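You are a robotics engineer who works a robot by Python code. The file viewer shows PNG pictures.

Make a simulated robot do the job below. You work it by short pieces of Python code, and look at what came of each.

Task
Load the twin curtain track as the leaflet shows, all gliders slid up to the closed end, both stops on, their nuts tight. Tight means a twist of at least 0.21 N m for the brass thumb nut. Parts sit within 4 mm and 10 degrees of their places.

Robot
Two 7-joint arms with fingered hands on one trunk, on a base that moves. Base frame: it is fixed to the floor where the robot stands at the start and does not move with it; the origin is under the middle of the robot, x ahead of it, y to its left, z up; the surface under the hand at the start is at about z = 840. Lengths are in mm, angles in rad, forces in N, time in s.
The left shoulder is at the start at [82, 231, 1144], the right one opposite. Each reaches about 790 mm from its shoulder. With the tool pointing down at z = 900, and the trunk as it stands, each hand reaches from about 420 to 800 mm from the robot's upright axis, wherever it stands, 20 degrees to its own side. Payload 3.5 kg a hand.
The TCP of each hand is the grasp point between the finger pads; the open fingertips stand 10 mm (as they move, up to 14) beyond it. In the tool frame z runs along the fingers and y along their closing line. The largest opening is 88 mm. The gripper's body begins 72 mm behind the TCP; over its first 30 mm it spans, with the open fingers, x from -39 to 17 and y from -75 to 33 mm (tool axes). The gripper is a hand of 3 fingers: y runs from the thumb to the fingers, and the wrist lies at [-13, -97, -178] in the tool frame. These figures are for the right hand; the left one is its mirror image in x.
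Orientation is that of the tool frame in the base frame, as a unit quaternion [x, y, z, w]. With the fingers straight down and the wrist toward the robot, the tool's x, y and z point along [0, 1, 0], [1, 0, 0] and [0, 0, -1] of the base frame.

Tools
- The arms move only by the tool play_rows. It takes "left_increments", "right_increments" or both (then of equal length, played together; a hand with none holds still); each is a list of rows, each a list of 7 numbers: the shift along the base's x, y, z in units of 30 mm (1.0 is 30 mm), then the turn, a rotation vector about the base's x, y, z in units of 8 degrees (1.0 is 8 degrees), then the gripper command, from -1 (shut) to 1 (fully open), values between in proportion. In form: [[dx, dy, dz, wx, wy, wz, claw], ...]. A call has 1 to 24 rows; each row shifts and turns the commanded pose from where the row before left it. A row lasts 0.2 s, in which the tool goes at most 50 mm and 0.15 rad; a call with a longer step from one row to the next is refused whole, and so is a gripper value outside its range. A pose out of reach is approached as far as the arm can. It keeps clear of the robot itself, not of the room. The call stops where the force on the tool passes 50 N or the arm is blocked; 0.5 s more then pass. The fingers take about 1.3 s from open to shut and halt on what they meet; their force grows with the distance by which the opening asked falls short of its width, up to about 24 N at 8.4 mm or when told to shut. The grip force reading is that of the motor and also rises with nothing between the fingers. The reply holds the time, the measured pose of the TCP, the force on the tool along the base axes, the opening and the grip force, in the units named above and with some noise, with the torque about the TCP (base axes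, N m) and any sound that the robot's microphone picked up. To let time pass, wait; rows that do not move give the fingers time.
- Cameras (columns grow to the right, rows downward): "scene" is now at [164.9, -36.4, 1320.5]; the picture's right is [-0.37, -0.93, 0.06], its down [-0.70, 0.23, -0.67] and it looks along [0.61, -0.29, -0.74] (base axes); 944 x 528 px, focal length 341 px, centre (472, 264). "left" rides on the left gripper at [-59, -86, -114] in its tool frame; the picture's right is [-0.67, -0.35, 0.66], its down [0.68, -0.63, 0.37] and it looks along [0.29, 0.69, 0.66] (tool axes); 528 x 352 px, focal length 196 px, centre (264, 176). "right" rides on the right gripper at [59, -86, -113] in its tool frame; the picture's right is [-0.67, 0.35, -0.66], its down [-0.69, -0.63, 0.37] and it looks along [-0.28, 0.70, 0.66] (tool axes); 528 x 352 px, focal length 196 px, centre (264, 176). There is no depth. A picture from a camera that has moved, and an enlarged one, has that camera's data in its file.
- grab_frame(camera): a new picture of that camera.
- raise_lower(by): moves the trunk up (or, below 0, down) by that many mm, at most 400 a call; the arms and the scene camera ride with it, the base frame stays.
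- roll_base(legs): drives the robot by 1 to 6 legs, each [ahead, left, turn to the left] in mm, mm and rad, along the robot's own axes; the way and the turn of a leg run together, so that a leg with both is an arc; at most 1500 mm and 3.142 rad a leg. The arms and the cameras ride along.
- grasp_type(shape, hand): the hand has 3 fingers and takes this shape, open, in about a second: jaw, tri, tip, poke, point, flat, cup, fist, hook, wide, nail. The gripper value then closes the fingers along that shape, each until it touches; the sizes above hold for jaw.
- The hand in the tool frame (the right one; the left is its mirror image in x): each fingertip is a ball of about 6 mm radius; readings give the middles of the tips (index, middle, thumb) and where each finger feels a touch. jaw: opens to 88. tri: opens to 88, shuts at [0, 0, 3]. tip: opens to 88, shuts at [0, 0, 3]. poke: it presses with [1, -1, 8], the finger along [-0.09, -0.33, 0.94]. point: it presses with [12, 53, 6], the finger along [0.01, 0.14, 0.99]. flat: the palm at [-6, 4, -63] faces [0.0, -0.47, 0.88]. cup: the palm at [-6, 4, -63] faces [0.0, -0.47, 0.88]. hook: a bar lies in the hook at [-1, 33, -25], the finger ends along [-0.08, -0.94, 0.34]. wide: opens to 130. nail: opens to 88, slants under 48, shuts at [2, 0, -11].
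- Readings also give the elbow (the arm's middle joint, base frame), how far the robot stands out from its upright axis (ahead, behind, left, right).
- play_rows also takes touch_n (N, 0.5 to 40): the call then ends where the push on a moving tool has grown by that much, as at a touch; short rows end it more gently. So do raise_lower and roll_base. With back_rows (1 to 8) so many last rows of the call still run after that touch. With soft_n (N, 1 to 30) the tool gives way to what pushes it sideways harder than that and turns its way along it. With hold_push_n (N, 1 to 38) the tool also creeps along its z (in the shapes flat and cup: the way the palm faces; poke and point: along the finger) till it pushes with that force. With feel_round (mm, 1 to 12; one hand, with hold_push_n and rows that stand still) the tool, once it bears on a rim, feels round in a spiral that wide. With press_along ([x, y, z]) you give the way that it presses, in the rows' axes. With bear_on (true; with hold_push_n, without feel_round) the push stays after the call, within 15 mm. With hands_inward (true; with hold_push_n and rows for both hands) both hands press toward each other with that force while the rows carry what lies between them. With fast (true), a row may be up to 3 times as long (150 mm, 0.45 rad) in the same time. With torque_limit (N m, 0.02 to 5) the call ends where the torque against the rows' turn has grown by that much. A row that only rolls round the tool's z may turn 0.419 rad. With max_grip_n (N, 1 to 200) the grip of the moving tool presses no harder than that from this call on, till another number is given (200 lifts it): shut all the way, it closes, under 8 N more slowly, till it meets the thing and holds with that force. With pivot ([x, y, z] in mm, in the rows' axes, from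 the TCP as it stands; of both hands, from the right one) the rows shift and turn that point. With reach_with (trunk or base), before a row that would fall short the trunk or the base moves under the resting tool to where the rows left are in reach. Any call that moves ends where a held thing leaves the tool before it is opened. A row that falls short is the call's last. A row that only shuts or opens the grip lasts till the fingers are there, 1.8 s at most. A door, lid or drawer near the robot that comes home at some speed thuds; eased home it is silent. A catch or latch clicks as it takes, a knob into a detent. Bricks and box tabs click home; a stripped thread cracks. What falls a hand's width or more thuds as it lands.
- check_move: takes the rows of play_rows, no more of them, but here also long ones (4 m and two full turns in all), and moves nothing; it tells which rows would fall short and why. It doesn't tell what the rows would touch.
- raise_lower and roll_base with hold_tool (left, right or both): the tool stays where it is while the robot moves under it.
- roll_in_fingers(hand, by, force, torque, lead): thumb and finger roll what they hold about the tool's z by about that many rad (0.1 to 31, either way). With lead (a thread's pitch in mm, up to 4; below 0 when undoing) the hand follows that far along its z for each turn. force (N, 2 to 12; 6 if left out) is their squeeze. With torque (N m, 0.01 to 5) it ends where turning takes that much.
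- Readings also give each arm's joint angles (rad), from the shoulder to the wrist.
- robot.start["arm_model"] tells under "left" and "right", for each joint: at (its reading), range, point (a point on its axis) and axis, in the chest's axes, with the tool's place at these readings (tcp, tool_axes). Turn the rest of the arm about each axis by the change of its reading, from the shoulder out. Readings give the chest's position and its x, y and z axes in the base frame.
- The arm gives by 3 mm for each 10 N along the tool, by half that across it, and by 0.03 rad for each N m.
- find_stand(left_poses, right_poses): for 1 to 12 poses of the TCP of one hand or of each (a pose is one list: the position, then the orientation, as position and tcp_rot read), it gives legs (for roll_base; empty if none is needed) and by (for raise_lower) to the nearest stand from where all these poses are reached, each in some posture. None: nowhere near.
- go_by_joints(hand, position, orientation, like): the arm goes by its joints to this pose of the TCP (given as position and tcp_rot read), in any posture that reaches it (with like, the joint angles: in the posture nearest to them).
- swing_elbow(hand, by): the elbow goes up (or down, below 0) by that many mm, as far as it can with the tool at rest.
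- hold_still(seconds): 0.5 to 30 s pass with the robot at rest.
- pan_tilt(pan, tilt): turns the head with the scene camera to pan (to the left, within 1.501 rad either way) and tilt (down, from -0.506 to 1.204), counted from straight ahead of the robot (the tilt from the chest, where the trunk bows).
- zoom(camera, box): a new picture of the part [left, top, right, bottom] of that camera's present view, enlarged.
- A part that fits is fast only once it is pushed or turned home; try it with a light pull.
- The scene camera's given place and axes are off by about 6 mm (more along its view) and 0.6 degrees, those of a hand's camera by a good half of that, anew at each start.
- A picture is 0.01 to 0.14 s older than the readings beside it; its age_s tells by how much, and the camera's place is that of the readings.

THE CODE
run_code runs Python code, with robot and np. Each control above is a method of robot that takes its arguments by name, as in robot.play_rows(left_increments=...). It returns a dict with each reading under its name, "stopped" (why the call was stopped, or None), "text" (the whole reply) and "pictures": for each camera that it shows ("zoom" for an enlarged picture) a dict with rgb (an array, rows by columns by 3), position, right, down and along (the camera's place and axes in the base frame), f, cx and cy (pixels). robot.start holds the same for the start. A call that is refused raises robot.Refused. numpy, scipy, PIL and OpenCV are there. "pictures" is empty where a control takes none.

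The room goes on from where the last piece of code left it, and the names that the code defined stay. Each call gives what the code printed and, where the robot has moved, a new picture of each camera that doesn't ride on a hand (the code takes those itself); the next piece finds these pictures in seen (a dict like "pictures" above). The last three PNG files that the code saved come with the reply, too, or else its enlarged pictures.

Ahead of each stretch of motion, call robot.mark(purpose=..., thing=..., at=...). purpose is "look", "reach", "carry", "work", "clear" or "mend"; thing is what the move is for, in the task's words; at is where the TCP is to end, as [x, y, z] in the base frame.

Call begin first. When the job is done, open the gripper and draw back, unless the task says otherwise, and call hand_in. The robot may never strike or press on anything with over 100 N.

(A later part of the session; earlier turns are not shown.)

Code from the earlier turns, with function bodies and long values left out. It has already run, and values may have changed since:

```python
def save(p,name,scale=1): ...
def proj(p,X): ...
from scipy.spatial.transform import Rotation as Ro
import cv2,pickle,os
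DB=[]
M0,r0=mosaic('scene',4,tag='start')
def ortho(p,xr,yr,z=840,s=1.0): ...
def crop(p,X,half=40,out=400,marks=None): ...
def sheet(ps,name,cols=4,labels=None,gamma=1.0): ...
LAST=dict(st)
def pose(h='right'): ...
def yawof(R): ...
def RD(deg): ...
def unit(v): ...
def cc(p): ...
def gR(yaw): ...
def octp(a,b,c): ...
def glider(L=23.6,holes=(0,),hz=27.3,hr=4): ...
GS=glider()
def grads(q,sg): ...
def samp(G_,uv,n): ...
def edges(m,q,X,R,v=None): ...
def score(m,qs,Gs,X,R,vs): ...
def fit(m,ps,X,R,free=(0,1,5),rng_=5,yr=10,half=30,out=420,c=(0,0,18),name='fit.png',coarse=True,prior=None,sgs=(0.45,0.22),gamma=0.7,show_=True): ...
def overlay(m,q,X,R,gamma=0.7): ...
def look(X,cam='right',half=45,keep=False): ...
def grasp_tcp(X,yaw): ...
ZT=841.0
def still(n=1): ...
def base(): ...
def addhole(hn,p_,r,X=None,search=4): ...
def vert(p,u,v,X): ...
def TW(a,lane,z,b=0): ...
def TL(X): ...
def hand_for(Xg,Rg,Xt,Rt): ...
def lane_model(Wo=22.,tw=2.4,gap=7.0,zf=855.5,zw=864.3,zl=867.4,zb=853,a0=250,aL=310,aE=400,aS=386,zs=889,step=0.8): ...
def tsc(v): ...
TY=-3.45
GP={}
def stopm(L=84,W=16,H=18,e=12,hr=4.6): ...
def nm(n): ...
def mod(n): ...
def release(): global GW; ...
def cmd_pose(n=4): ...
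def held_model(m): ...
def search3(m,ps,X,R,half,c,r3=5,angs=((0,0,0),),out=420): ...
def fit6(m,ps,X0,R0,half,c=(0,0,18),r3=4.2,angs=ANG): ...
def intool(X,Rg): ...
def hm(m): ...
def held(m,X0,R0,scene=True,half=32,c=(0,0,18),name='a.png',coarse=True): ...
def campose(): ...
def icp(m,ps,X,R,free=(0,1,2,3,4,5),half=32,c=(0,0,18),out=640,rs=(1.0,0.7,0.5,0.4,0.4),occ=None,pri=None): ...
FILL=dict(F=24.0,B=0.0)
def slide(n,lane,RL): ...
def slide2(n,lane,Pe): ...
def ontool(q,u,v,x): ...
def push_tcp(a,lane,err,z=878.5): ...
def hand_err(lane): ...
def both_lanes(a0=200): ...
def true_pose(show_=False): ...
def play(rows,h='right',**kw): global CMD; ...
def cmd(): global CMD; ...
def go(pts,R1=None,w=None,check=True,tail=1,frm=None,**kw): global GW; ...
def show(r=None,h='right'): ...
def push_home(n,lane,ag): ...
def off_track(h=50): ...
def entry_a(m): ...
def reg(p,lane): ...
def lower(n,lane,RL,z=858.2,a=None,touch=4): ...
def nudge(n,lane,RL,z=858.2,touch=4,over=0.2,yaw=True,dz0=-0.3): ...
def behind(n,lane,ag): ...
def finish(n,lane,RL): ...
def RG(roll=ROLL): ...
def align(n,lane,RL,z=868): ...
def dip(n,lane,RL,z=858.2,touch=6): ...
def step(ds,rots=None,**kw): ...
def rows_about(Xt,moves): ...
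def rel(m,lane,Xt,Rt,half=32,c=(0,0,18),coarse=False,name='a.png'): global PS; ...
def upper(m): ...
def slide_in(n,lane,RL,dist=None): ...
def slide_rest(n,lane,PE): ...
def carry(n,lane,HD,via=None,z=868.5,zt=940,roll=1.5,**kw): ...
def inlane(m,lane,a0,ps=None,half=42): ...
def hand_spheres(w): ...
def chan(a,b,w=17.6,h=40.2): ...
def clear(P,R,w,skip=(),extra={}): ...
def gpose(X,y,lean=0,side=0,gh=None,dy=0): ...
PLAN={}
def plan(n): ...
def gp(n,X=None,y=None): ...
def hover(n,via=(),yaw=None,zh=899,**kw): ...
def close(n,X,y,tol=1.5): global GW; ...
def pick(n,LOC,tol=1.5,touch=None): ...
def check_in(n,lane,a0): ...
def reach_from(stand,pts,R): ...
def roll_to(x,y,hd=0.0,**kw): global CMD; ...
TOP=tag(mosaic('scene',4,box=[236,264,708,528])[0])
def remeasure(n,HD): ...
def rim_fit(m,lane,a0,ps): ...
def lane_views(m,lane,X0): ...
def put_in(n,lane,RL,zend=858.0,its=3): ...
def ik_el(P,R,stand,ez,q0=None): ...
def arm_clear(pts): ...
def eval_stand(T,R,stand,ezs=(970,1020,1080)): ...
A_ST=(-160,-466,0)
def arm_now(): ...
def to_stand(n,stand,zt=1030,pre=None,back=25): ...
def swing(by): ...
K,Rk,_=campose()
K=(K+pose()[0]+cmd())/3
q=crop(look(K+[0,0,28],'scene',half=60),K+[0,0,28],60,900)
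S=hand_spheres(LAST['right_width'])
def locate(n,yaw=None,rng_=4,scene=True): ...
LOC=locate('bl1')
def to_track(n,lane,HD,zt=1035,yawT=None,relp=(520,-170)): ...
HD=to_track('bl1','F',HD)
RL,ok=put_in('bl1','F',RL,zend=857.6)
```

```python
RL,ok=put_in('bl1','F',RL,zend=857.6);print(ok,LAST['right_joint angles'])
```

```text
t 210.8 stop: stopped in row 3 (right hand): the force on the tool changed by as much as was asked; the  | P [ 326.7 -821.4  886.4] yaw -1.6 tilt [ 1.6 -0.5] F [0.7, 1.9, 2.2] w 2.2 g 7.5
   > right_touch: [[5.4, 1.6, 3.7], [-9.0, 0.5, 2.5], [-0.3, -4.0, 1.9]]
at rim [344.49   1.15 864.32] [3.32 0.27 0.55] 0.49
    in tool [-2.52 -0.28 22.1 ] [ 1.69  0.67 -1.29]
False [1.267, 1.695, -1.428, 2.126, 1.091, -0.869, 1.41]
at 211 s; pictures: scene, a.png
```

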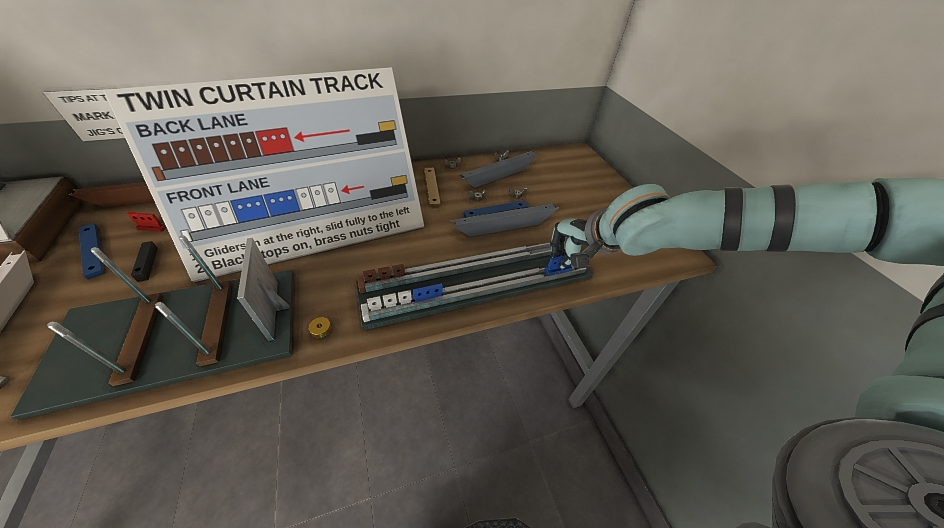

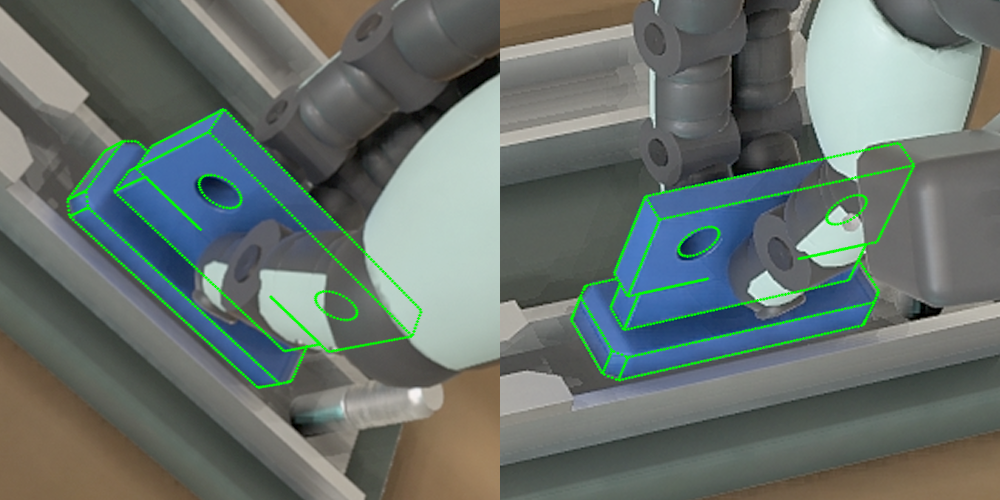

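```python
def reseat(n,lane,RL,zend=857.8,lift=0.9,bias=-0.2,gain=0.85):
    m=mod(n);Xt,Rt,L,rv=RL;hl=9.8 if m is GS else 23.8
    cor=[0,0,-rv[2] if abs(np.radians(rv[2]))*hl>0.3 else 0];k=3
    r=play(rows_about(Xt,[([0,0,lift],[0,0,0]),([0,(bias-L[1])*gain,0],cor)]+[([0,0,(zend-L[2]-lift)/k],[0,0,0])]*k)+still(1),touch_n=3.5)
    if not r['stopped']:
        RL=check_in(n,lane,L[0]);return RL,RL[2][2]<860.8
    return rim_fit(m,lane,L[0],lane_views(m,lane,TW(L[0],lane,864))),False
RL,ok=reseat('bl1','F',RL);print(ok)
```

```text
t 212.3 stop: stopped in row 5 (right hand): the force on the tool changed by as much as was asked; the  | P [ 326.4 -822.1  883.2] yaw -1.6 tilt [ 1.5 -0.4] F [0.4, 0.4, -0.1] w 0.0 g 7.5
   > right_touch: [[6.0, 1.6, 4.8], [-8.6, 1.0, 3.0], [1.8, -4.1, 3.0]]
at rim [344.53  -0.51 861.61] [ 0.95 -0.5  -0.86] 0.47
    in tool [-1.83 -1.62 21.57] [-0.62 -0.17 -2.68]
False
at 212 s; pictures: scene, a.png
```

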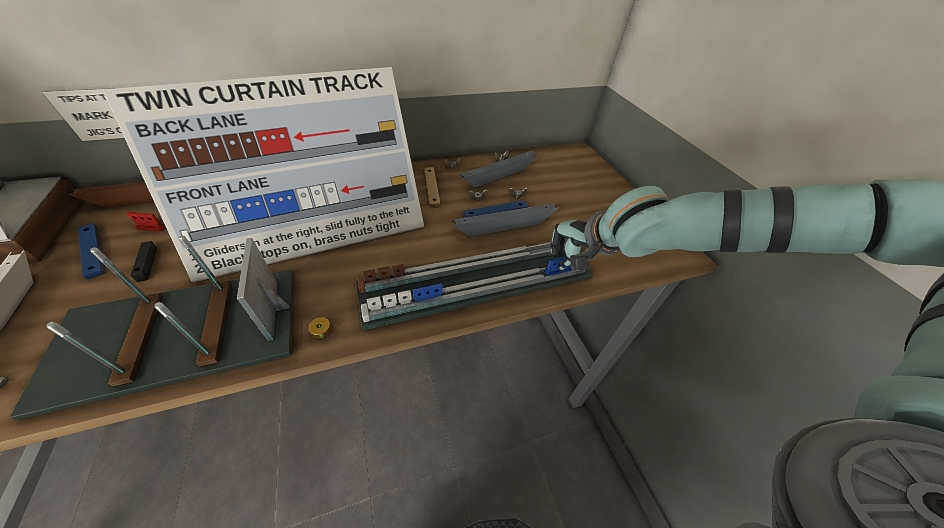

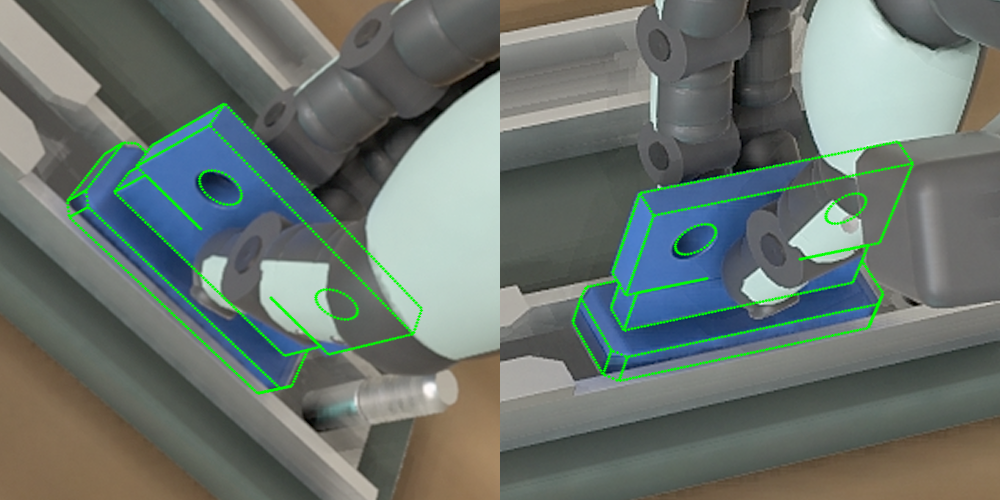

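```python
step([[0,0.1,-2.0],[0,0,-1.9]],touch_n=5)
RL=check_in('bl1','F',344.5)
if RL[2][2]<859:
    RL=(RL[0],RL[1],np.array([RL[2][0],np.clip(RL[2][1],-0.6,0.6),RL[2][2]]),RL[3])
    PE,r=slide_in('bl1','F',RL)
    if not r['stopped']: slide_rest('bl1','F',PE)
```

```text
t 213.7 stop: - | P [ 326.  -821.3  880.8] yaw -1.6 tilt [ 1.5 -0.4] F [0.2, 0.2, 0.7] w 0.0 g 7.1
   > right_touch: [[6.3, 2.6, 4.3], [-9.6, 2.0, 2.9], [1.1, -4.5, 3.0]]
in lane [  0.2 343.1  -0.6 858.9   2. ] -> [342.6   -0.82 858.88] [1.29 0.87 0.83] rms 0.11
    in tool [-0.68 -1.46 21.9 ] [-0.25  1.22 -1.02]
t 215.4 stop: - | P [ 328.6 -797.2  879.3] yaw -1.6 tilt [ 1.5 -0.4] F [-1.7, 0.4, -0.3] w 0.0 g 7.6
   > right_touch: [[6.5, 2.2, 3.5], [-9.4, 2.3, 2.7], [0.4, -3.7, 3.3]]
   err [-0.44  0.46 -0.03] rows 7 elbow [26.6, -978.3, 1169.9]
t 216.9 stop: - | P [ 329.5 -780.9  880.2] yaw -1.6 tilt [ 1.5 -0.4] F [0.2, -1.0, 1.6] w 0.0 g 7.6
   > right_touch: [[6.2, 2.2, 3.5], [-8.4, 2.8, 2.4], [0.9, -3.9, 3.6]]
   err [-0.5   0.79  0.67] rows 5 elbow [37.6, -975.0, 1167.5]
t 219.4 stop: - | P [ 338.4 -635.5  880.9] yaw -1.6 tilt [ 1.6 -0.5] F [0.0, -0.7, -0.2] w 1.9 g 7.6
   > right_touch: [[5.1, 3.1, 3.2], [-9.0, 2.3, 4.7], [0.4, -2.6, 2.0]]
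   err [-0.39  0.45  1.37] rows 10 elbow [139.0, -906.2, 1124.8]
t 221.1 stop: stopped in row 6 (right hand): the force on the tool changed by as much as was asked; the  | P [ 338.9 -625.5  878.8] yaw -1.6 tilt [ 1.6 -0.5] F [-1.0, -3.0, 1.3] w 2.4 g 7.3
   > right_touch: [[5.2, 2.3, 3.2], [-8.6, 1.8, 4.8], [-0.7, -3.1, 2.0]]
   err [-0.67 -2.52 -0.73] rows 6 elbow [146.9, -900.0, 1123.8]
end vs expected [-4.44 -0.52 -0.73]
at 221 s; pictures: scene, a.png
```

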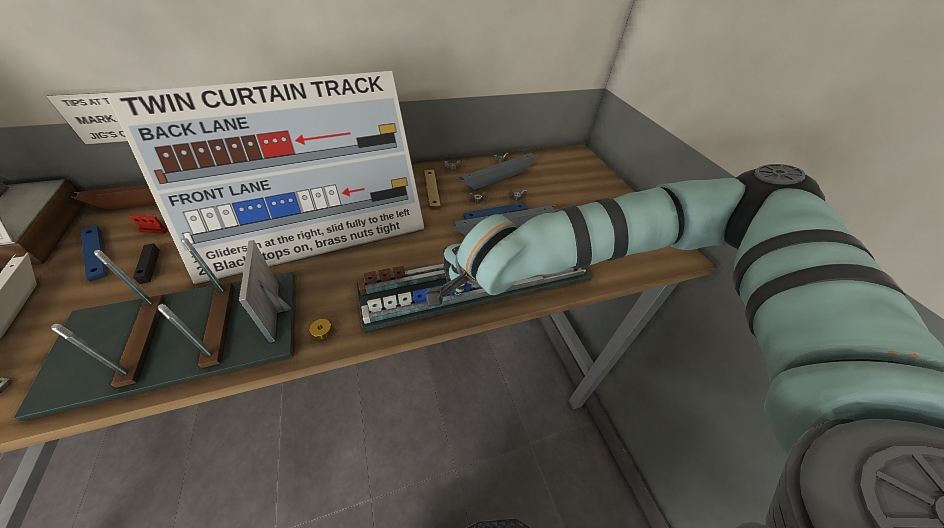

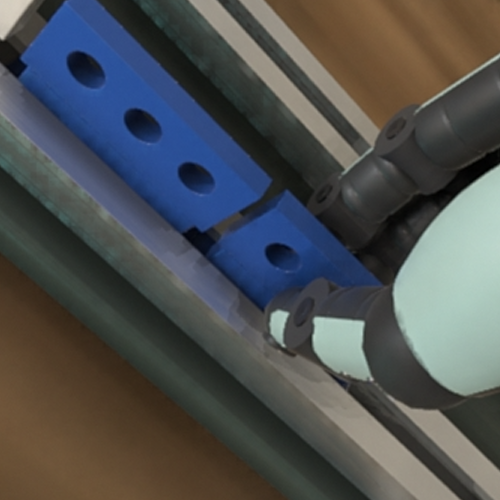

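```python
robot.mark(purpose='clear',thing='blue glider',at=(pose()[0]+[0,0,45]).tolist())
release();print(LAST['chest position'],LAST['trunk travel left (down, up)'])
to_stand('w3',(-160,0,0),pre=[cmd()+[0,0,65]],back=0);print(LAST['right_joint angles'],arm_now())
T,R=gp('w3');print(eval_stand(T,R,(*base()[:2],0),(LAST['right_elbow'][2]-110,)))
```

```text
t 222.6 stop: - | P [ 340.2 -626.   879.8] yaw -1.6 tilt [ 1.6 -0.5] F [0.9, 0.4, 0.0] w 18.5 g 0.2
   > right_mean force: [0.12, -0.74, 0.38]
[-138.7, -460.2, 1127.9] [-206.0, 249.0]
t 226.3 stop: - | P [ 399.8 -455.9 1028.8] yaw 58.5 tilt [2.4 4.4] F [-0.6, 0.1, -0.1] w 11.7 g 0.1
   err [ 1.58  0.85 -1.2 ] rows 14 elbow [206.1, -801.8, 1149.4]
t 229.6 stop: - | P [ 401.    13.6 1028.4] yaw 58.3 tilt [2.6 4.2] F [-0.6, -0.9, -0.4] w 11.7 g 0.1
   base [-160.8, 7.8, -0.004] elbow [206.1, -331.9, 1151.5] out [596.0, 233.0, 580.0, 407.0]
[1.606, 0.794, -1.079, 1.593, 1.831, -1.185, 0.461] (160, 'stud2')
ez1041: e0 m0.96 q4 1.6 (17, 'stud2')
at 230 s; pictures: scene
```

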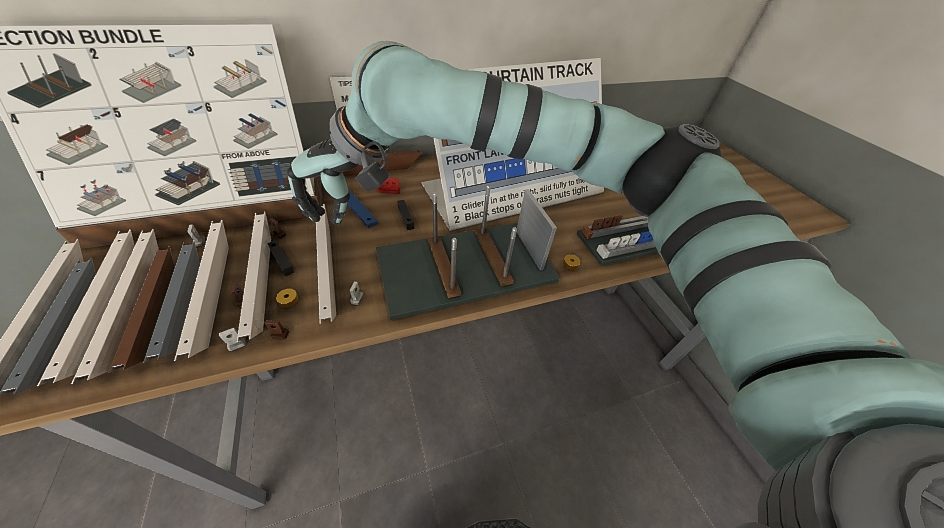

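```python
T,R=gp('w3');LOC=hover('w3',via=[np.r_[T[:2],965]],rad=30);print(arm_now())
HD=pick('w3',LOC,touch=3) if LOC[2]>0.25 and arm_now()[0]>25 else None;print(arm_now())
```

```text
clearance (5.4, 'ch1', 11) at hover (20.8, 'ch1', 0)
t 231.4 stop: - | P [401.6   5.6 897.9] yaw 59.0 tilt [2.3 4.4] F [-0.6, -1.0, 0.3] w 11.7 g 0.0
   err [ 1.97 -0.03 -1.1 ] rows 8 elbow [198.5, -339.3, 1072.8]
w3 hand  [402.89   4.85 841.  ] from cmd [401.17   6.27 841.  ] 59.1 0.35 0.13 moved [1.79 0.27]
w3 scene [401.88   4.52 841.  ] 58.7 0.38
(48, 'stud2')
t 233.3 stop: - | P [400.4   4.8 864.8] yaw 58.9 tilt [2.7 4.1] F [0.1, 0.2, 0.2] w 11.7 g 0.1
   err [ 0.11 -1.3  -0.22] rows 5 elbow [192.3, -337.5, 1053.9]
off in tool axes [-0.02  1.3   0.65] score 0.34
t 234.2 stop: - | P [400.4   4.6 865.1] yaw 58.9 tilt [2.7 4.1] F [0.0, -0.2, 0.5] w 1.3 g 7.3
   > right_mean force: [-0.06, 0.07, 0.2]
   > right_touch: [[5.0, 1.9, 2.4], [-10.0, 2.5, 3.1], [0.0, -3.9, 2.8]]
held, score 0.38
    in tool [-1.02 -2.91 23.84] [-4.72  0.78  0.56]
(22, 'stud2')
at 234 s; pictures: scene, a.png
```

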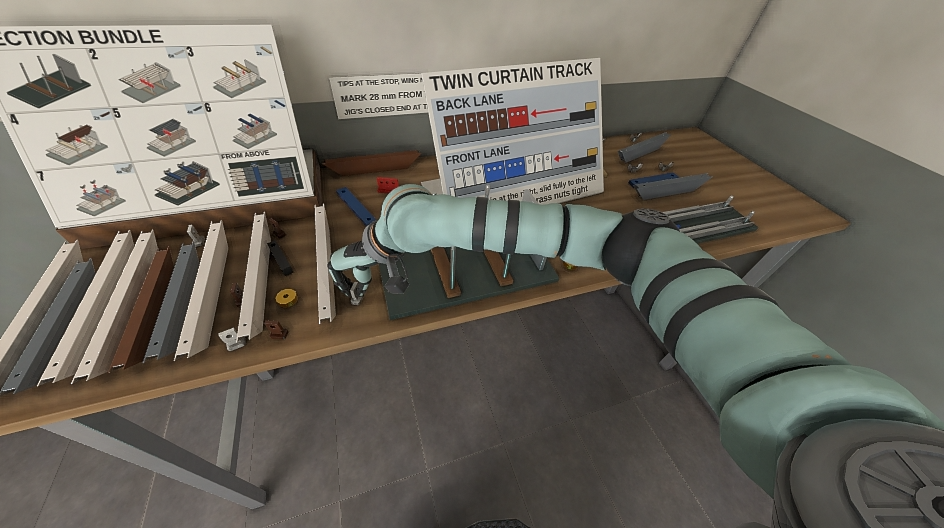

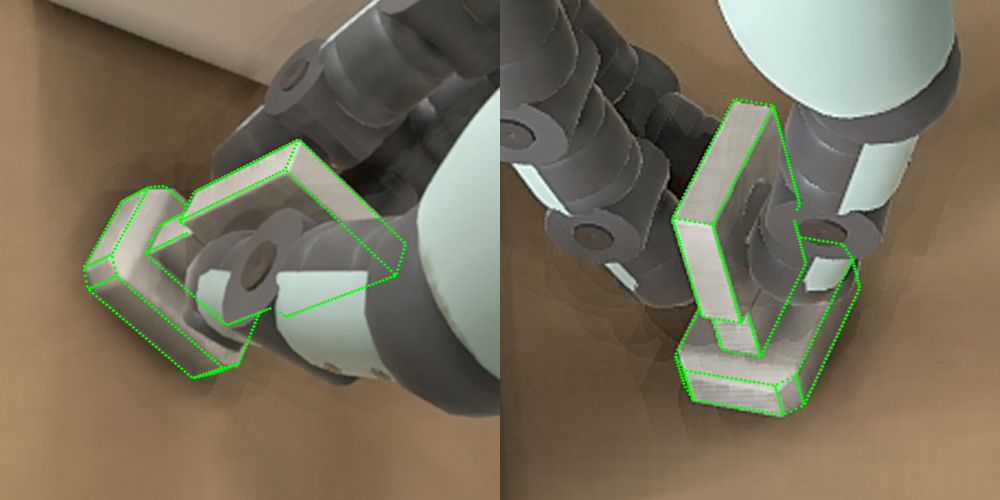

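```python
def seat(n,lane,RL,zend=858.0):
    """put the glider in; mend a landing on the rim"""
    RL=(RL[0],RL[1],RL[2]+[0,0.15,0],RL[3]);RL,ok=put_in(n,lane,RL,zend=zend)
    for it in range(2):
        if ok:break
        L,rv=RL[2:]
        if L[2]+8*abs(np.radians(rv[0]))<863.7 and abs(L[1])<1.0:
            r=step([[0,0,(zend-L[2])/2]]*2,touch_n=5);RL=check_in(n,lane,L[0]);ok=RL[2][2]<860.8
        elif L[2]<865.2: RL,ok=reseat(n,lane,RL,zend=zend)
        else: RL,ok=put_in(n,lane,RL,zend=zend,its=2)
    return RL,ok
def deliver(n,lane,HD):
    global RL
    HD=to_track(n,lane,HD)
    RL=carry(n,lane,HD,via=[],zt=925,rad=40,vmax=38,acc=10,rs=(0,0.7),roll=0)
    RL,ok=seat(n,lane,RL);print('seated',ok,LAST['right_joint angles'])
    if ok and mod(n) is GS: return finish(n,lane,RL)
deliver('w3','F',HD)
```

```text
t 238.4 stop: - | P [ 359.1 -163.4 1034.9] yaw -4.1 tilt [-0.  -0.2] F [-0.7, -0.7, -0.6] w 0.2 g 7.0
   > right_touch: [[5.5, 2.2, 3.7], [-10.3, 3.2, 1.9], [0.4, -3.0, 3.4]]
   err [ 0.58  1.08 -0.1 ] rows 15 elbow [134.2, -428.2, 1213.4]
t 241.4 stop: - | P [ 361.5 -640.2 1035.6] yaw -3.7 tilt [ 0.2 -0.2] F [-0.1, -0.5, -0.5] w 0.2 g 7.3
   > right_touch: [[5.2, 2.6, 3.4], [-9.6, 2.7, 1.4], [-0.3, -2.7, 3.0]]
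   base [-157.5, -474.1, 0.002] elbow [137.0, -905.0, 1212.0] out [559.0, 233.0, 580.0, 501.0]
held now [-2.22 -2.28 23.72] [-5.4  -0.56  3.88] score 0.36
t 243.8 stop: - | P [ 328.1 -807.1  893.3] yaw -7.0 tilt [ 5.4 -0. ] F [-0.3, 0.1, -0.2] w 0.1 g 8.0
   > right_mean force: [-0.08, 0.09, -0.32]
   > right_touch: [[5.1, 2.3, 4.3], [-10.2, 2.1, 2.7], [-0.2, -2.9, 3.1]]
   err [1.18 1.58 0.95] rows 10 elbow [20.7, -989.8, 1174.7]
lane shift hand [ 1.05 -0.62] scene [0.29 0.07] | part a,b,z [329.45   0.51 870.29] rot [ 1.62 -0.69 -1.53] score 0.35 rms 0.11
    in tool [-2.31 -2.75 22.82] [-3.69 -1.2   2.04]
t 244.7 stop: - | P [ 327.8 -807.6  889.8] yaw -6.0 tilt [5.3 0.1] F [-0.5, 0.5, 0.2] w 2.6 g 7.8
   > right_touch: [[5.1, 1.0, 2.5], [-10.4, 3.6, 2.1], [0.0, -3.9, 2.1]]
lane shift hand [-0.88 -1.13] scene [0.27 0.23] | part a,b,z [328.61   0.16 865.43] rot [2.84 3.42 6.83] score 0.37 rms 0.12
    in tool [-0.97 -3.02 24.19] [-2.52  3.23  9.15]
t 245.6 stop: - | P [ 325.7 -809.1  890.1] yaw -12.6 tilt [ 5.6 -0.6] F [0.4, 0.2, -0.9] w 0.7 g 7.4
   > right_touch: [[4.4, 2.5, 3.1], [-9.4, 3.6, 2.6], [0.1, -3.0, 3.6]]
lane shift hand [-0.53 -0.32] scene [0.21 0.22] | part a,b,z [328.76   0.28 867.11] rot [ 3.04  3.89 -2.95] score 0.28 rms 0.10
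    in tool [ 0.78 -1.12 23.  ] [-2.95  3.8   6.  ]
t 246.7 stop: - | P [ 327.4 -807.8  878.8] yaw -9.9 tilt [ 5.4 -0.2] F [0.8, -0.6, 0.5] w 1.3 g 7.3
   > right_touch: [[4.7, 1.7, 3.6], [-8.7, 2.3, 3.0], [1.0, -2.5, 2.8]]
in lane [  0.23 329.46   0.6  857.7    4.  ] -> [328.91   0.46 857.86] [3.62 0.45 2.36] rms 0.09
    in tool [-0.99 -2.02 20.83] [-1.85  0.35  8.72]
seated True [1.134, 1.625, -1.311, 2.22, 0.923, -1.093, 1.801]
t 248.1 stop: - | P [ 326.9 -808.3  878.4] yaw -9.9 tilt [ 5.4 -0.2] F [-0.2, 0.5, -0.8] w 15.0 g 0.1
   > right_mean force: [0.37, -0.03, 0.33]
t 249.4 stop: - | P [ 311.4 -829.9  881.6] yaw -3.4 tilt [0.4 5.1] F [1.5, 0.0, 0.3] w 15.5 g 0.0
   err [-0.01  2.15  0.53] rows 5 elbow [-5.1, -995.0, 1187.4]
stands at [329.07  -1.27 856.9 ] 0.42
t 251.4 stop: - | P [ 314.9 -798.   881.2] yaw -3.4 tilt [0.3 5.3] F [0.2, 0.4, -0.7] w 15.5 g 0.1
   err [ 1.42 -0.3   0.13] rows 8 elbow [16.6, -993.3, 1180.5]
t 253.5 stop: - | P [ 320.  -693.6  881.6] yaw -3.4 tilt [0.1 4.6] F [0.3, 0.0, 0.1] w 15.5 g 0.1
   err [ 0.2  -0.71  0.53] rows 8 elbow [89.8, -958.1, 1142.0]
t 255.1 stop: stopped in row 5 (right hand): the force on the tool changed by as much as was asked; the  | P [ 320.8 -683.   880.3] yaw -3.4 tilt [0.2 5.1] F [-0.7, -1.2, -1.1] w 17.2 g 0.0
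   > right_touch: [[9.5, 15.4, 1.2], -, -]
   err [ 0.34 -1.09 -0.77] rows 5 elbow [97.7, -956.5, 1139.2]
ball at [198.95   0.7  877.72] expected 203.9
at 255 s; pictures: scene, b.png, a.png
```

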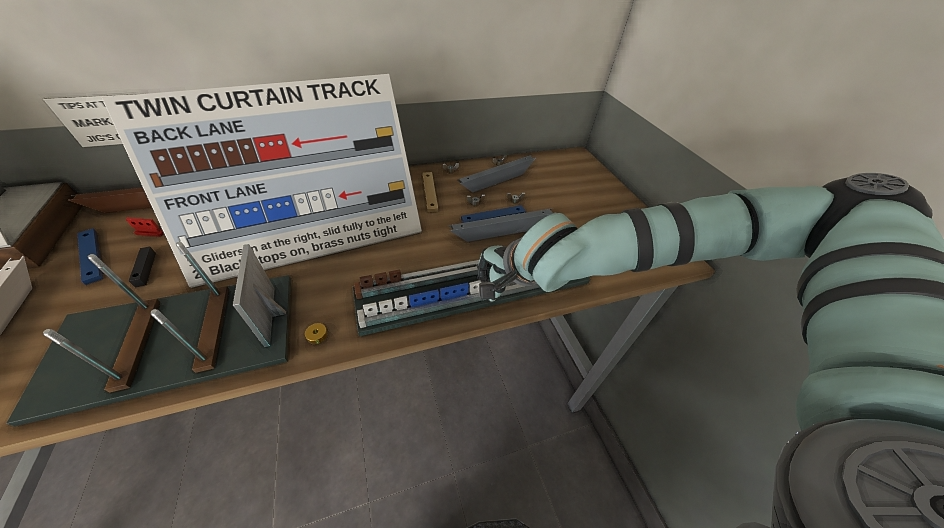

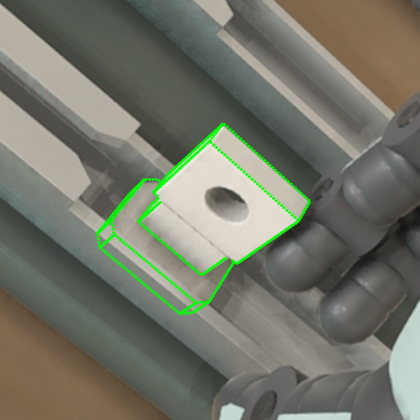

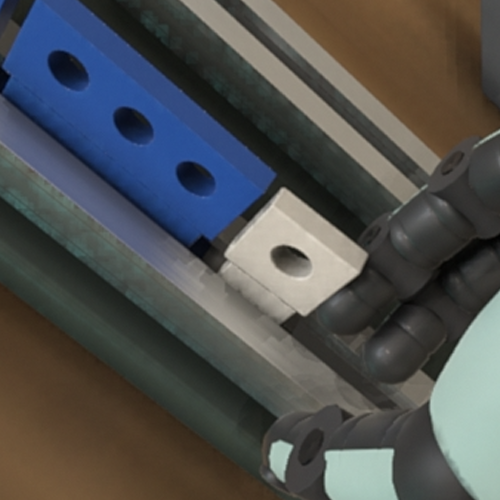

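```python
FILL['F']-=1.5;print(LAST['chest position'],LAST['trunk travel left (down, up)'])
PLAN['w2']=dict(w=15)
T,R=gp('w2');print(eval_stand(T,R,(-170,160,0)))
to_stand('w2',(-170,160,0),back=0);print(LAST['right_joint angles'],arm_now())
LOC=hover('w2',via=[np.r_[T[:2],965]],rad=30);print(arm_now())
```

```text
[-135.4, -470.9, 1130.2] [-208.0, 247.0]
ez970: e0 m0.72 q4 1.6 (67, 'table') | ez1020: e0 m0.84 q4 1.6 (117, 'stud2') | ez1080: e0 m0.87 q4 1.6 (119, 'ch2')
t 258.6 stop: - | P [ 387.1 -442.3 1027.9] yaw 9.2 tilt [-0.   0.2] F [0.3, 0.9, 0.2] w 14.1 g 0.0
   err [ 1.63 -0.28 -2.1 ] rows 12 elbow [222.4, -749.6, 1199.4]
t 262.6 stop: - | P [ 371.7  192.8 1029.1] yaw 9.4 tilt [ 0.1 -0.1] F [0.2, 1.0, 0.4] w 14.1 g 0.0
   base [-173.6, 160.5, 0.009] elbow [207.1, -118.7, 1198.9] out [590.0, 231.0, 579.0, 331.0]
[1.857, 0.653, -1.285, 1.681, 1.658, -1.684, 1.829] (213, 'stud2')
clearance (5.5, 'ch2', 48) at hover (13.3, 'ch2', 21)
t 264.6 stop: - | P [373.3 188.7 897.3] yaw 8.9 tilt [ 0.  -0.2] F [-0.4, 0.8, 0.5] w 14.1 g 0.1
   err [ 0.26 -2.1  -1.7 ] rows 8 elbow [215.2, -116.4, 1120.5]
w2 hand  [374.08 189.05 841.  ] from cmd [374.03 190.93 841.  ] 8.7 0.36 0.11 moved [1.16 0.09]
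w2 scene [373.9  189.13 841.  ] 9.8 0.41
(149, 'stud2')
at 265 s; pictures: scene, a.png
```

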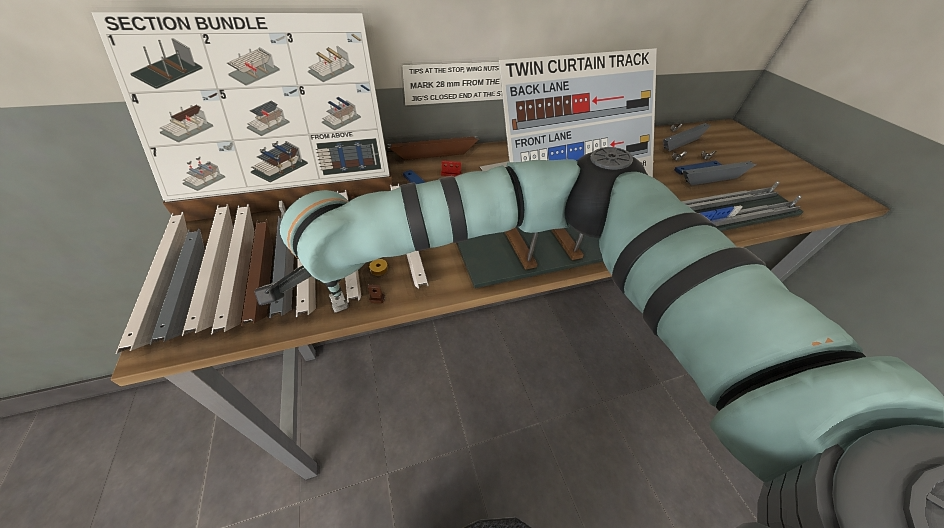

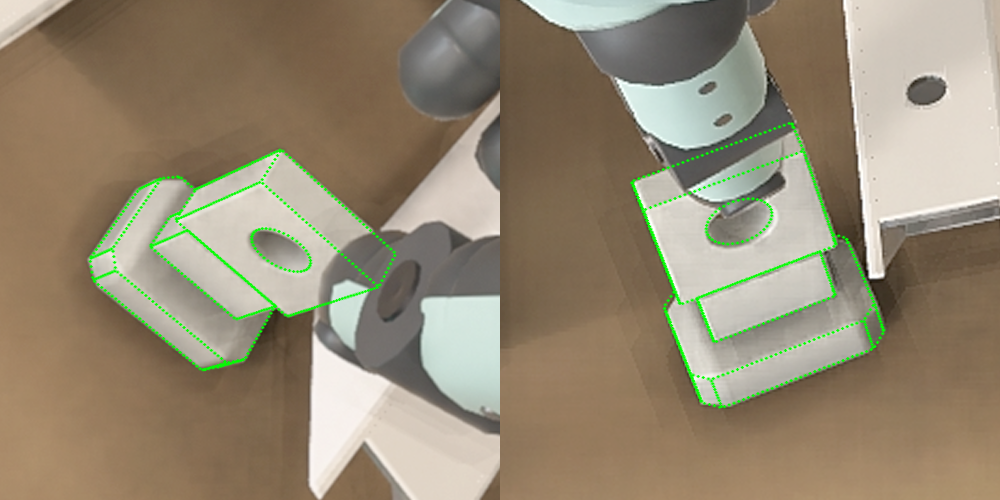

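```python
HD=pick('w2',LOC,touch=2.5)
if HD is not None: deliver('w2','F',HD)
```

```text
t 266.6 stop: - | P [373.6 191.3 863.7] yaw 8.9 tilt [0.1 0.2] F [0.1, 1.0, -0.1] w 14.1 g 0.1
   err [-0.25 -0.05 -1.3 ] rows 5 elbow [214.5, -114.6, 1095.2]
off in tool axes [-0.44  0.94 -0.11] score 0.27
t 267.9 stop: - | P [373.7 191.3 864. ] yaw 8.9 tilt [0.1 0.2] F [-0.3, -1.0, 0.0] w 0.2 g 7.7
   > right_mean force: [0.05, 0.08, 0.4]
   > right_touch: [[3.7, -0.8, 2.8], [-9.8, 1.8, 3.0], [-0.2, -6.3, 4.0]]
held, score 0.28
    in tool [-3.31 -2.75 21.96] [-0.76 -0.04 11.66]
t 271.5 stop: - | P [ 347.    -4.3 1034.2] yaw -2.7 tilt [-0.2  0.1] F [0.4, -0.2, -0.5] w 0.2 g 7.6
   > right_touch: [[4.7, -0.3, 4.5], [-10.4, 2.0, 2.9], [1.5, -5.0, 2.9]]
   err [-1.01  0.71 -0.8 ] rows 13 elbow [130.9, -275.3, 1205.3]
t 275.1 stop: - | P [ 351.9 -629.1 1034.4] yaw -3.9 tilt [-0.2 -0.1] F [0.4, 0.4, -0.5] w 0.2 g 7.9
   > right_touch: [[5.3, -0.4, 3.4], [-9.8, 1.6, 3.1], [-0.3, -5.1, 1.4]]
   base [-160.4, -450.6, -0.015] elbow [129.0, -896.7, 1201.4] out [558.0, 233.0, 579.0, 500.0]
held now [-2.12 -3.36 21.02] [ 0.2  -1.76  9.73] score 0.37
t 277.8 stop: - | P [ 330.  -810.   888.7] yaw -12.9 tilt [-0.1  1.7] F [0.3, 0.4, -0.6] w 0.2 g 8.1
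   > right_mean force: [0.09, -0.19, -0.12]
   > right_touch: [[4.4, -0.3, 3.1], [-9.9, 3.0, 3.4], [0.3, -5.2, 2.0]]
   err [-0.36 -0.08 -0.85] rows 11 elbow [14.6, -974.4, 1164.7]
lane shift hand [0.48 0.17] scene [0.23 0.15] | part a,b,z [331.82   0.92 866.76] rot [-0.82 -0.07 -2.29] score 0.35 rms 0.12
    in tool [-2.6  -1.95 21.89] [-0.48 -1.82  7.16]
t 278.6 stop: - | P [ 329.7 -809.3  888.3] yaw -11.0 tilt [-0.1  2.1] F [0.7, 0.0, -0.6] w 0.2 g 7.5
   > right_touch: [[4.1, -0.7, 2.9], [-9.4, 3.0, 2.6], [0.0, -5.4, 2.8]]
lane shift hand [-1.   -0.88] scene [0.04 0.22] | part a,b,z [330.82   0.37 866.04] rot [-0.82  0.3  -0.21] score 0.34 rms 0.12
    in tool [-2.4  -2.22 22.21] [-0.44 -1.85  7.36]
t 279.8 stop: - | P [ 330.2 -807.9  881.1] yaw -11.0 tilt [-0.1  2.1] F [-0.6, -0.4, 0.0] w 0.2 g 7.1
   > right_touch: [[4.5, 1.2, 3.8], [-10.0, 2.2, 4.0], [0.0, -4.9, 1.8]]
in lane [  0.25 330.82   0.   857.7   -2.  ] -> [330.65  -0.24 857.95] [-2.8   0.3   2.02] rms 0.11
    in tool [-3.82 -3.07 23.05] [-2.47 -1.99  9.55]
seated True [1.173, 1.618, -1.271, 2.101, 1.175, -1.051, 1.585]
t 281.2 stop: - | P [ 330.2 -808.   881.2] yaw -11.0 tilt [-0.1  2.1] F [0.1, -0.8, 0.4] w 15.1 g 0.0
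   > right_mean force: [-0.14, 0.2, -0.07]
t 282.6 stop: - | P [ 312.1 -833.8  881.7] yaw -3.1 tilt [0.8 4.8] F [1.4, 0.1, -0.3] w 15.4 g 0.1
   err [ 0.79 -0.02  0.63] rows 5 elbow [-19.6, -978.8, 1177.9]
stands at [330.21  -0.5  856.9 ] 0.42
t 284.7 stop: - | P [ 314.  -797.9  881.6] yaw -3.9 tilt [0.2 4.9] F [0.4, -0.2, -0.4] w 15.4 g 0.0
   err [ 0.52 -0.2   0.53] rows 9 elbow [-2.3, -975.5, 1169.7]
t 286.3 stop: - | P [ 318.4 -715.1  880.8] yaw -3.2 tilt [-0.  5.] F [0.3, -0.7, 0.2] w 15.4 g 0.1
   err [-0.05  0.25 -0.27] rows 6 elbow [55.8, -958.9, 1142.2]
t 287.9 stop: stopped in row 5 (right hand): the force on the tool changed by as much as was asked; the  | P [ 318.2 -708.1  880.9] yaw -3.4 tilt [0.5 4.8] F [0.2, -3.1, -0.9] w 17.2 g 0.1
   > right_touch: [[9.8, 14.4, 2.4], -, -]
   err [-0.91 -3.73 -0.17] rows 5 elbow [56.0, -957.4, 1139.8]
ball at [224.18  -0.38 878.36] expected 226.4
at 288 s; pictures: scene, b.png, a.png
```

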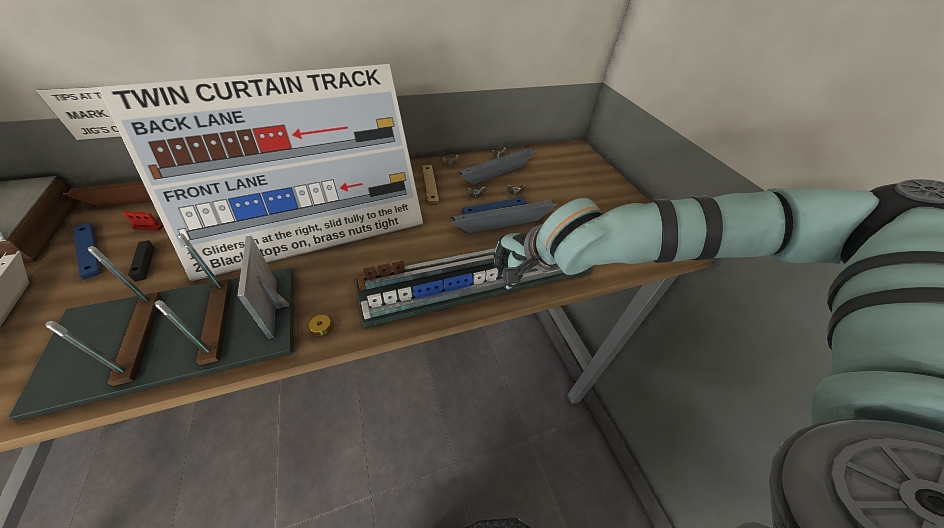

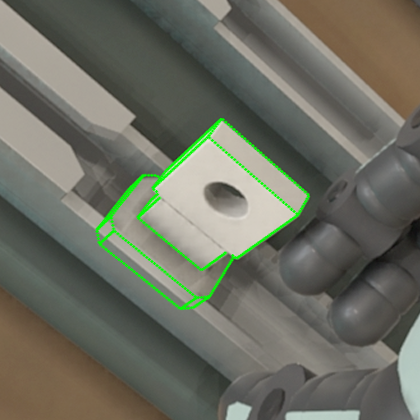

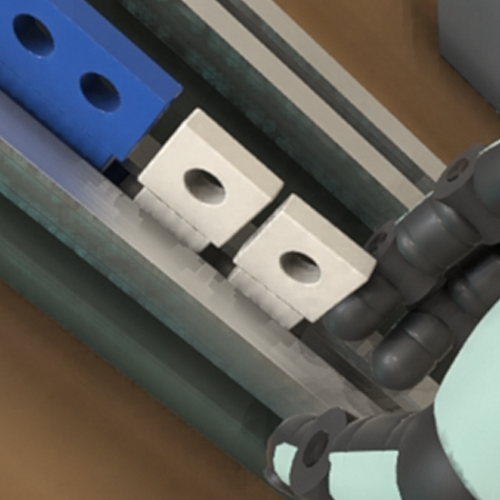

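```python
import inspect
p=robot.grab_frame(camera='scene')['pictures']['scene']
from PIL import Image
Image.fromarray(np.asarray(p['rgb'])).resize((1888,1056),Image.LANCZOS).save('a.png')
print(base(),pose(),LAST['right_joint angles'],LAST['stands out'])
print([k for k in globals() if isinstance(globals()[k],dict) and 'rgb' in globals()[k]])
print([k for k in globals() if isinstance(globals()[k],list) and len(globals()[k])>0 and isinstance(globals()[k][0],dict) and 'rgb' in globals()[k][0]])
```

```text
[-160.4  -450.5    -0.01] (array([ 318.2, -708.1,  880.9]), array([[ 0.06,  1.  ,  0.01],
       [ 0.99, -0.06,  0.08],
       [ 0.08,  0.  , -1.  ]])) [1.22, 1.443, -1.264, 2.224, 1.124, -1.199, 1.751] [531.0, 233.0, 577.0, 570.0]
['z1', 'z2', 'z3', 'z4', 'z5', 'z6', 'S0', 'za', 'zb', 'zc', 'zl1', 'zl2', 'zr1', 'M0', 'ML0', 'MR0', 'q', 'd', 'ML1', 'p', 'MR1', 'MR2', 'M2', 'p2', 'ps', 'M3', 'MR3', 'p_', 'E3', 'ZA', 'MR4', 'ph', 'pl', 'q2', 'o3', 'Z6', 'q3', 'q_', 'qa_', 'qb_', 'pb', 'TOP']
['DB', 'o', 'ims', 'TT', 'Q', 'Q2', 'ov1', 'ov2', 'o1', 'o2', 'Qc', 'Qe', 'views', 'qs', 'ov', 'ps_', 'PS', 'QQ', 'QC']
at 288 s; pictures: a.png
```

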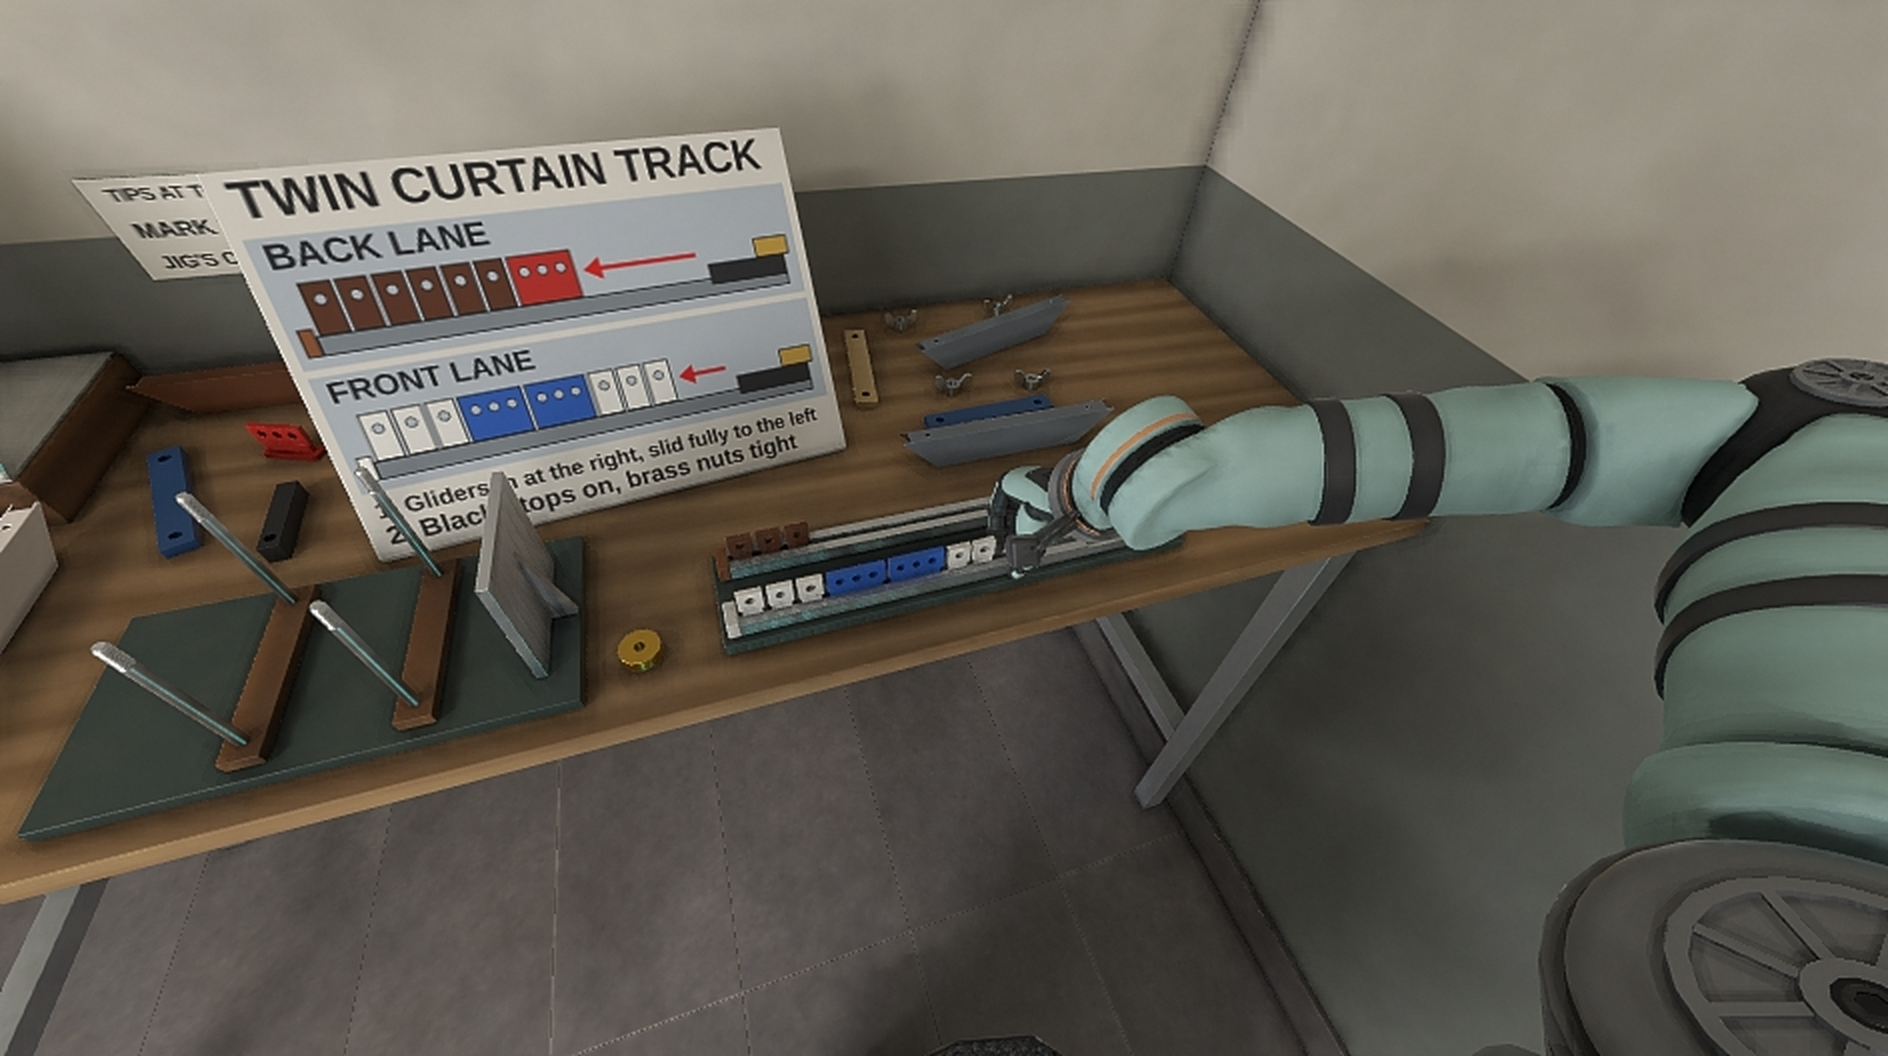

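```python
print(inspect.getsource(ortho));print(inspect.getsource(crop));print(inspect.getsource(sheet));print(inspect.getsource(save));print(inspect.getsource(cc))
for k in ['TOP','M3','MR3','MR4','M2','M0']:
    q=globals()[k];print(k,np.asarray(q['rgb']).shape,q['position'],q['along'],q.get('cam'))
save(np.asarray(TOP['rgb']),'a.png')
T,R=gp('w1')
for st in [(50,330,0),(30,330,0),(0,330,0),(20,400,0),(50,250,0),(30,150,25),(50,50,35)]:
    print(st,eval_stand(T,R,st))
```

```text
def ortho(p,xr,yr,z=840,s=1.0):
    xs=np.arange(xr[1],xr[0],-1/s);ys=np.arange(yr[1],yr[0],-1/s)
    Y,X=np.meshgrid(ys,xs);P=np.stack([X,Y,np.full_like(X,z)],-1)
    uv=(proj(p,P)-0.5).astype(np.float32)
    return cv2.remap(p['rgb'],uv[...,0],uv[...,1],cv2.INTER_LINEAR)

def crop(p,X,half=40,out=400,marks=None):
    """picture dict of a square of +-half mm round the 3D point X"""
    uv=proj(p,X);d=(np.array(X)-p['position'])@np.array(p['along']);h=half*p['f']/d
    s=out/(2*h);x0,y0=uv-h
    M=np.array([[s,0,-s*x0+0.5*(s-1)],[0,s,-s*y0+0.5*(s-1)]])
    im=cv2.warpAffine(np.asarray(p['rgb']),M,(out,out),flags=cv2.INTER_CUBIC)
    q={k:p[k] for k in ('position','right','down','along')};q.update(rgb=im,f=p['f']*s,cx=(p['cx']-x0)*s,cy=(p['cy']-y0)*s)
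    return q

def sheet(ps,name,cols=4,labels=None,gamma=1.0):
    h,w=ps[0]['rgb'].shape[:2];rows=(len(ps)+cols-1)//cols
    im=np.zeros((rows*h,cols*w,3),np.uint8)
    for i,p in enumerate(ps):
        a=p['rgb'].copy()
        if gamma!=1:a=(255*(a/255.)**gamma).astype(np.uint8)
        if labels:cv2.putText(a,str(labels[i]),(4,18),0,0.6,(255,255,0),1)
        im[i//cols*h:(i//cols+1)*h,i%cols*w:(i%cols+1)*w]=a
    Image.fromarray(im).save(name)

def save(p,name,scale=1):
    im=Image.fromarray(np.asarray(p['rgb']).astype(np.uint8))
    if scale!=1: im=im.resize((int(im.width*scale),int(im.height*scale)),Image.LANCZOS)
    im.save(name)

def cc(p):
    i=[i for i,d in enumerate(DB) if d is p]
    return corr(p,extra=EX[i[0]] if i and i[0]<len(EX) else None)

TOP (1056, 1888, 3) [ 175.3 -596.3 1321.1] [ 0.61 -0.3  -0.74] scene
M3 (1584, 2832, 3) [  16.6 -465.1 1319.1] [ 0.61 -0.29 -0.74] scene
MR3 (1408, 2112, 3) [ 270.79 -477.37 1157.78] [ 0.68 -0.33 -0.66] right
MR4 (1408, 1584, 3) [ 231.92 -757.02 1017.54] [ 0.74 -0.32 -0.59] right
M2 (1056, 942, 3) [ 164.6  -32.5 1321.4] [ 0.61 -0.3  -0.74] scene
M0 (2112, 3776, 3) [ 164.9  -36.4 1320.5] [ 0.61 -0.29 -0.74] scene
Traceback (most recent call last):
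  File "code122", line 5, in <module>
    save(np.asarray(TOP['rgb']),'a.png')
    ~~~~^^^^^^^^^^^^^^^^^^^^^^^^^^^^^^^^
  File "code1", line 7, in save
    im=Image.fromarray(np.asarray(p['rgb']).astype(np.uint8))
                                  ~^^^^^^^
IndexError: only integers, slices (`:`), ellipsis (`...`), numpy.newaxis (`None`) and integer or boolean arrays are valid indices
at 288 s; pictures: none, as the robot has not moved
```

```python
for i,d in enumerate(DB): print(i,d.get('cam'),np.asarray(d['rgb']).shape,d['position'],d['along'])
im=np.hstack([ortho(cc(M0),(300,800),(-200,420),z=850,s=1.6)]);Image.fromarray(im).save('a.png')
T,R=gp('w1')
for st in [(50,330,0),(30,330,0),(0,330,0),(20,400,0),(50,250,0),(30,150,25),(50,50,35)]:
    print(st,eval_stand(T,R,st))
```

```text
0 scene (2112, 3776, 3) [ 164.9  -36.4 1320.5] [ 0.61 -0.29 -0.74]
1 left (1408, 2112, 3) [ 401.1 -121.3 1299.9] [ 0.69  0.29 -0.66]
2 right (1408, 2112, 3) [ 249.71 -356.47 1220.16] [ 0.69 -0.28 -0.66]
3 left (1408, 2112, 3) [ 247.3  340.3 1233.9] [ 0.7   0.28 -0.66]
4 right (1408, 2112, 3) [ 506.17   13.74 1135.16] [ 0.4  -0.64 -0.66]
5 right (1408, 2112, 3) [ 508.88   11.28 1017.44] [ 0.4  -0.64 -0.66]
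6 scene (1056, 942, 3) [ 164.6  -32.5 1321.4] [ 0.61 -0.3  -0.74]
7 scene (1584, 2832, 3) [  16.6 -465.1 1319.1] [ 0.61 -0.29 -0.74]
8 right (1408, 2112, 3) [ 270.79 -477.37 1157.78] [ 0.68 -0.33 -0.66]
9 right (1408, 1584, 3) [ 231.92 -757.02 1017.54] [ 0.74 -0.32 -0.59]
10 scene (1056, 1888, 3) [ 175.3 -596.3 1321.1] [ 0.61 -0.3  -0.74]
(50, 330, 0) ez970: e0 m0.69 q4 1.1 (28, 'ch1') | ez1020: e0 m0.88 q4 1.1 (78, 'ch1') | ez1079: e0 m0.60 q4 1.1 (101, 'box')
(30, 330, 0) ez974: e0 m0.45 q4 1.0 (33, 'ch2') | ez1020: e0 m0.85 q4 1.0 (77, 'ch1') | ez1080: e0 m0.55 q4 1.0 (101, 'box')
(0, 330, 0) ez1011: e4 m0.48 q4 0.7 (69, 'ch2') | ez1020: e0 m0.50 q4 0.7 (78, 'ch2') | ez1079: e0 m0.49 q4 0.7 (101, 'box')
(20, 400, 0) ez978: e1 m0.56 q4 0.9 (35, 'ch2') | ez1020: e0 m0.87 q4 0.9 (79, 'ch1') | ez1080: e0 m0.48 q4 1.0 (101, 'box')
(50, 250, 0) ez973: e0 m0.32 q4 1.0 (36, 'ch1') | ez1020: e0 m0.73 q4 1.0 (80, 'ch1') | ez1079: e0 m0.65 q4 1.0 (101, 'box')
(30, 150, 25) ez970: e0 m0.98 q4 1.3 (49, 'ch1') | ez1020: e0 m1.04 q4 1.3 (53, 'stud1') | ez1079: e0 m0.85 q4 1.4 (82, 'stud1')
(50, 50, 35) ez970: e0 m1.01 q4 1.4 (38, 'stud1') | ez1020: e0 m1.12 q4 1.4 (36, 'stud1') | ez1079: e0 m1.00 q4 1.4 (73, 'stud1')
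at 288 s; pictures: a.png
```

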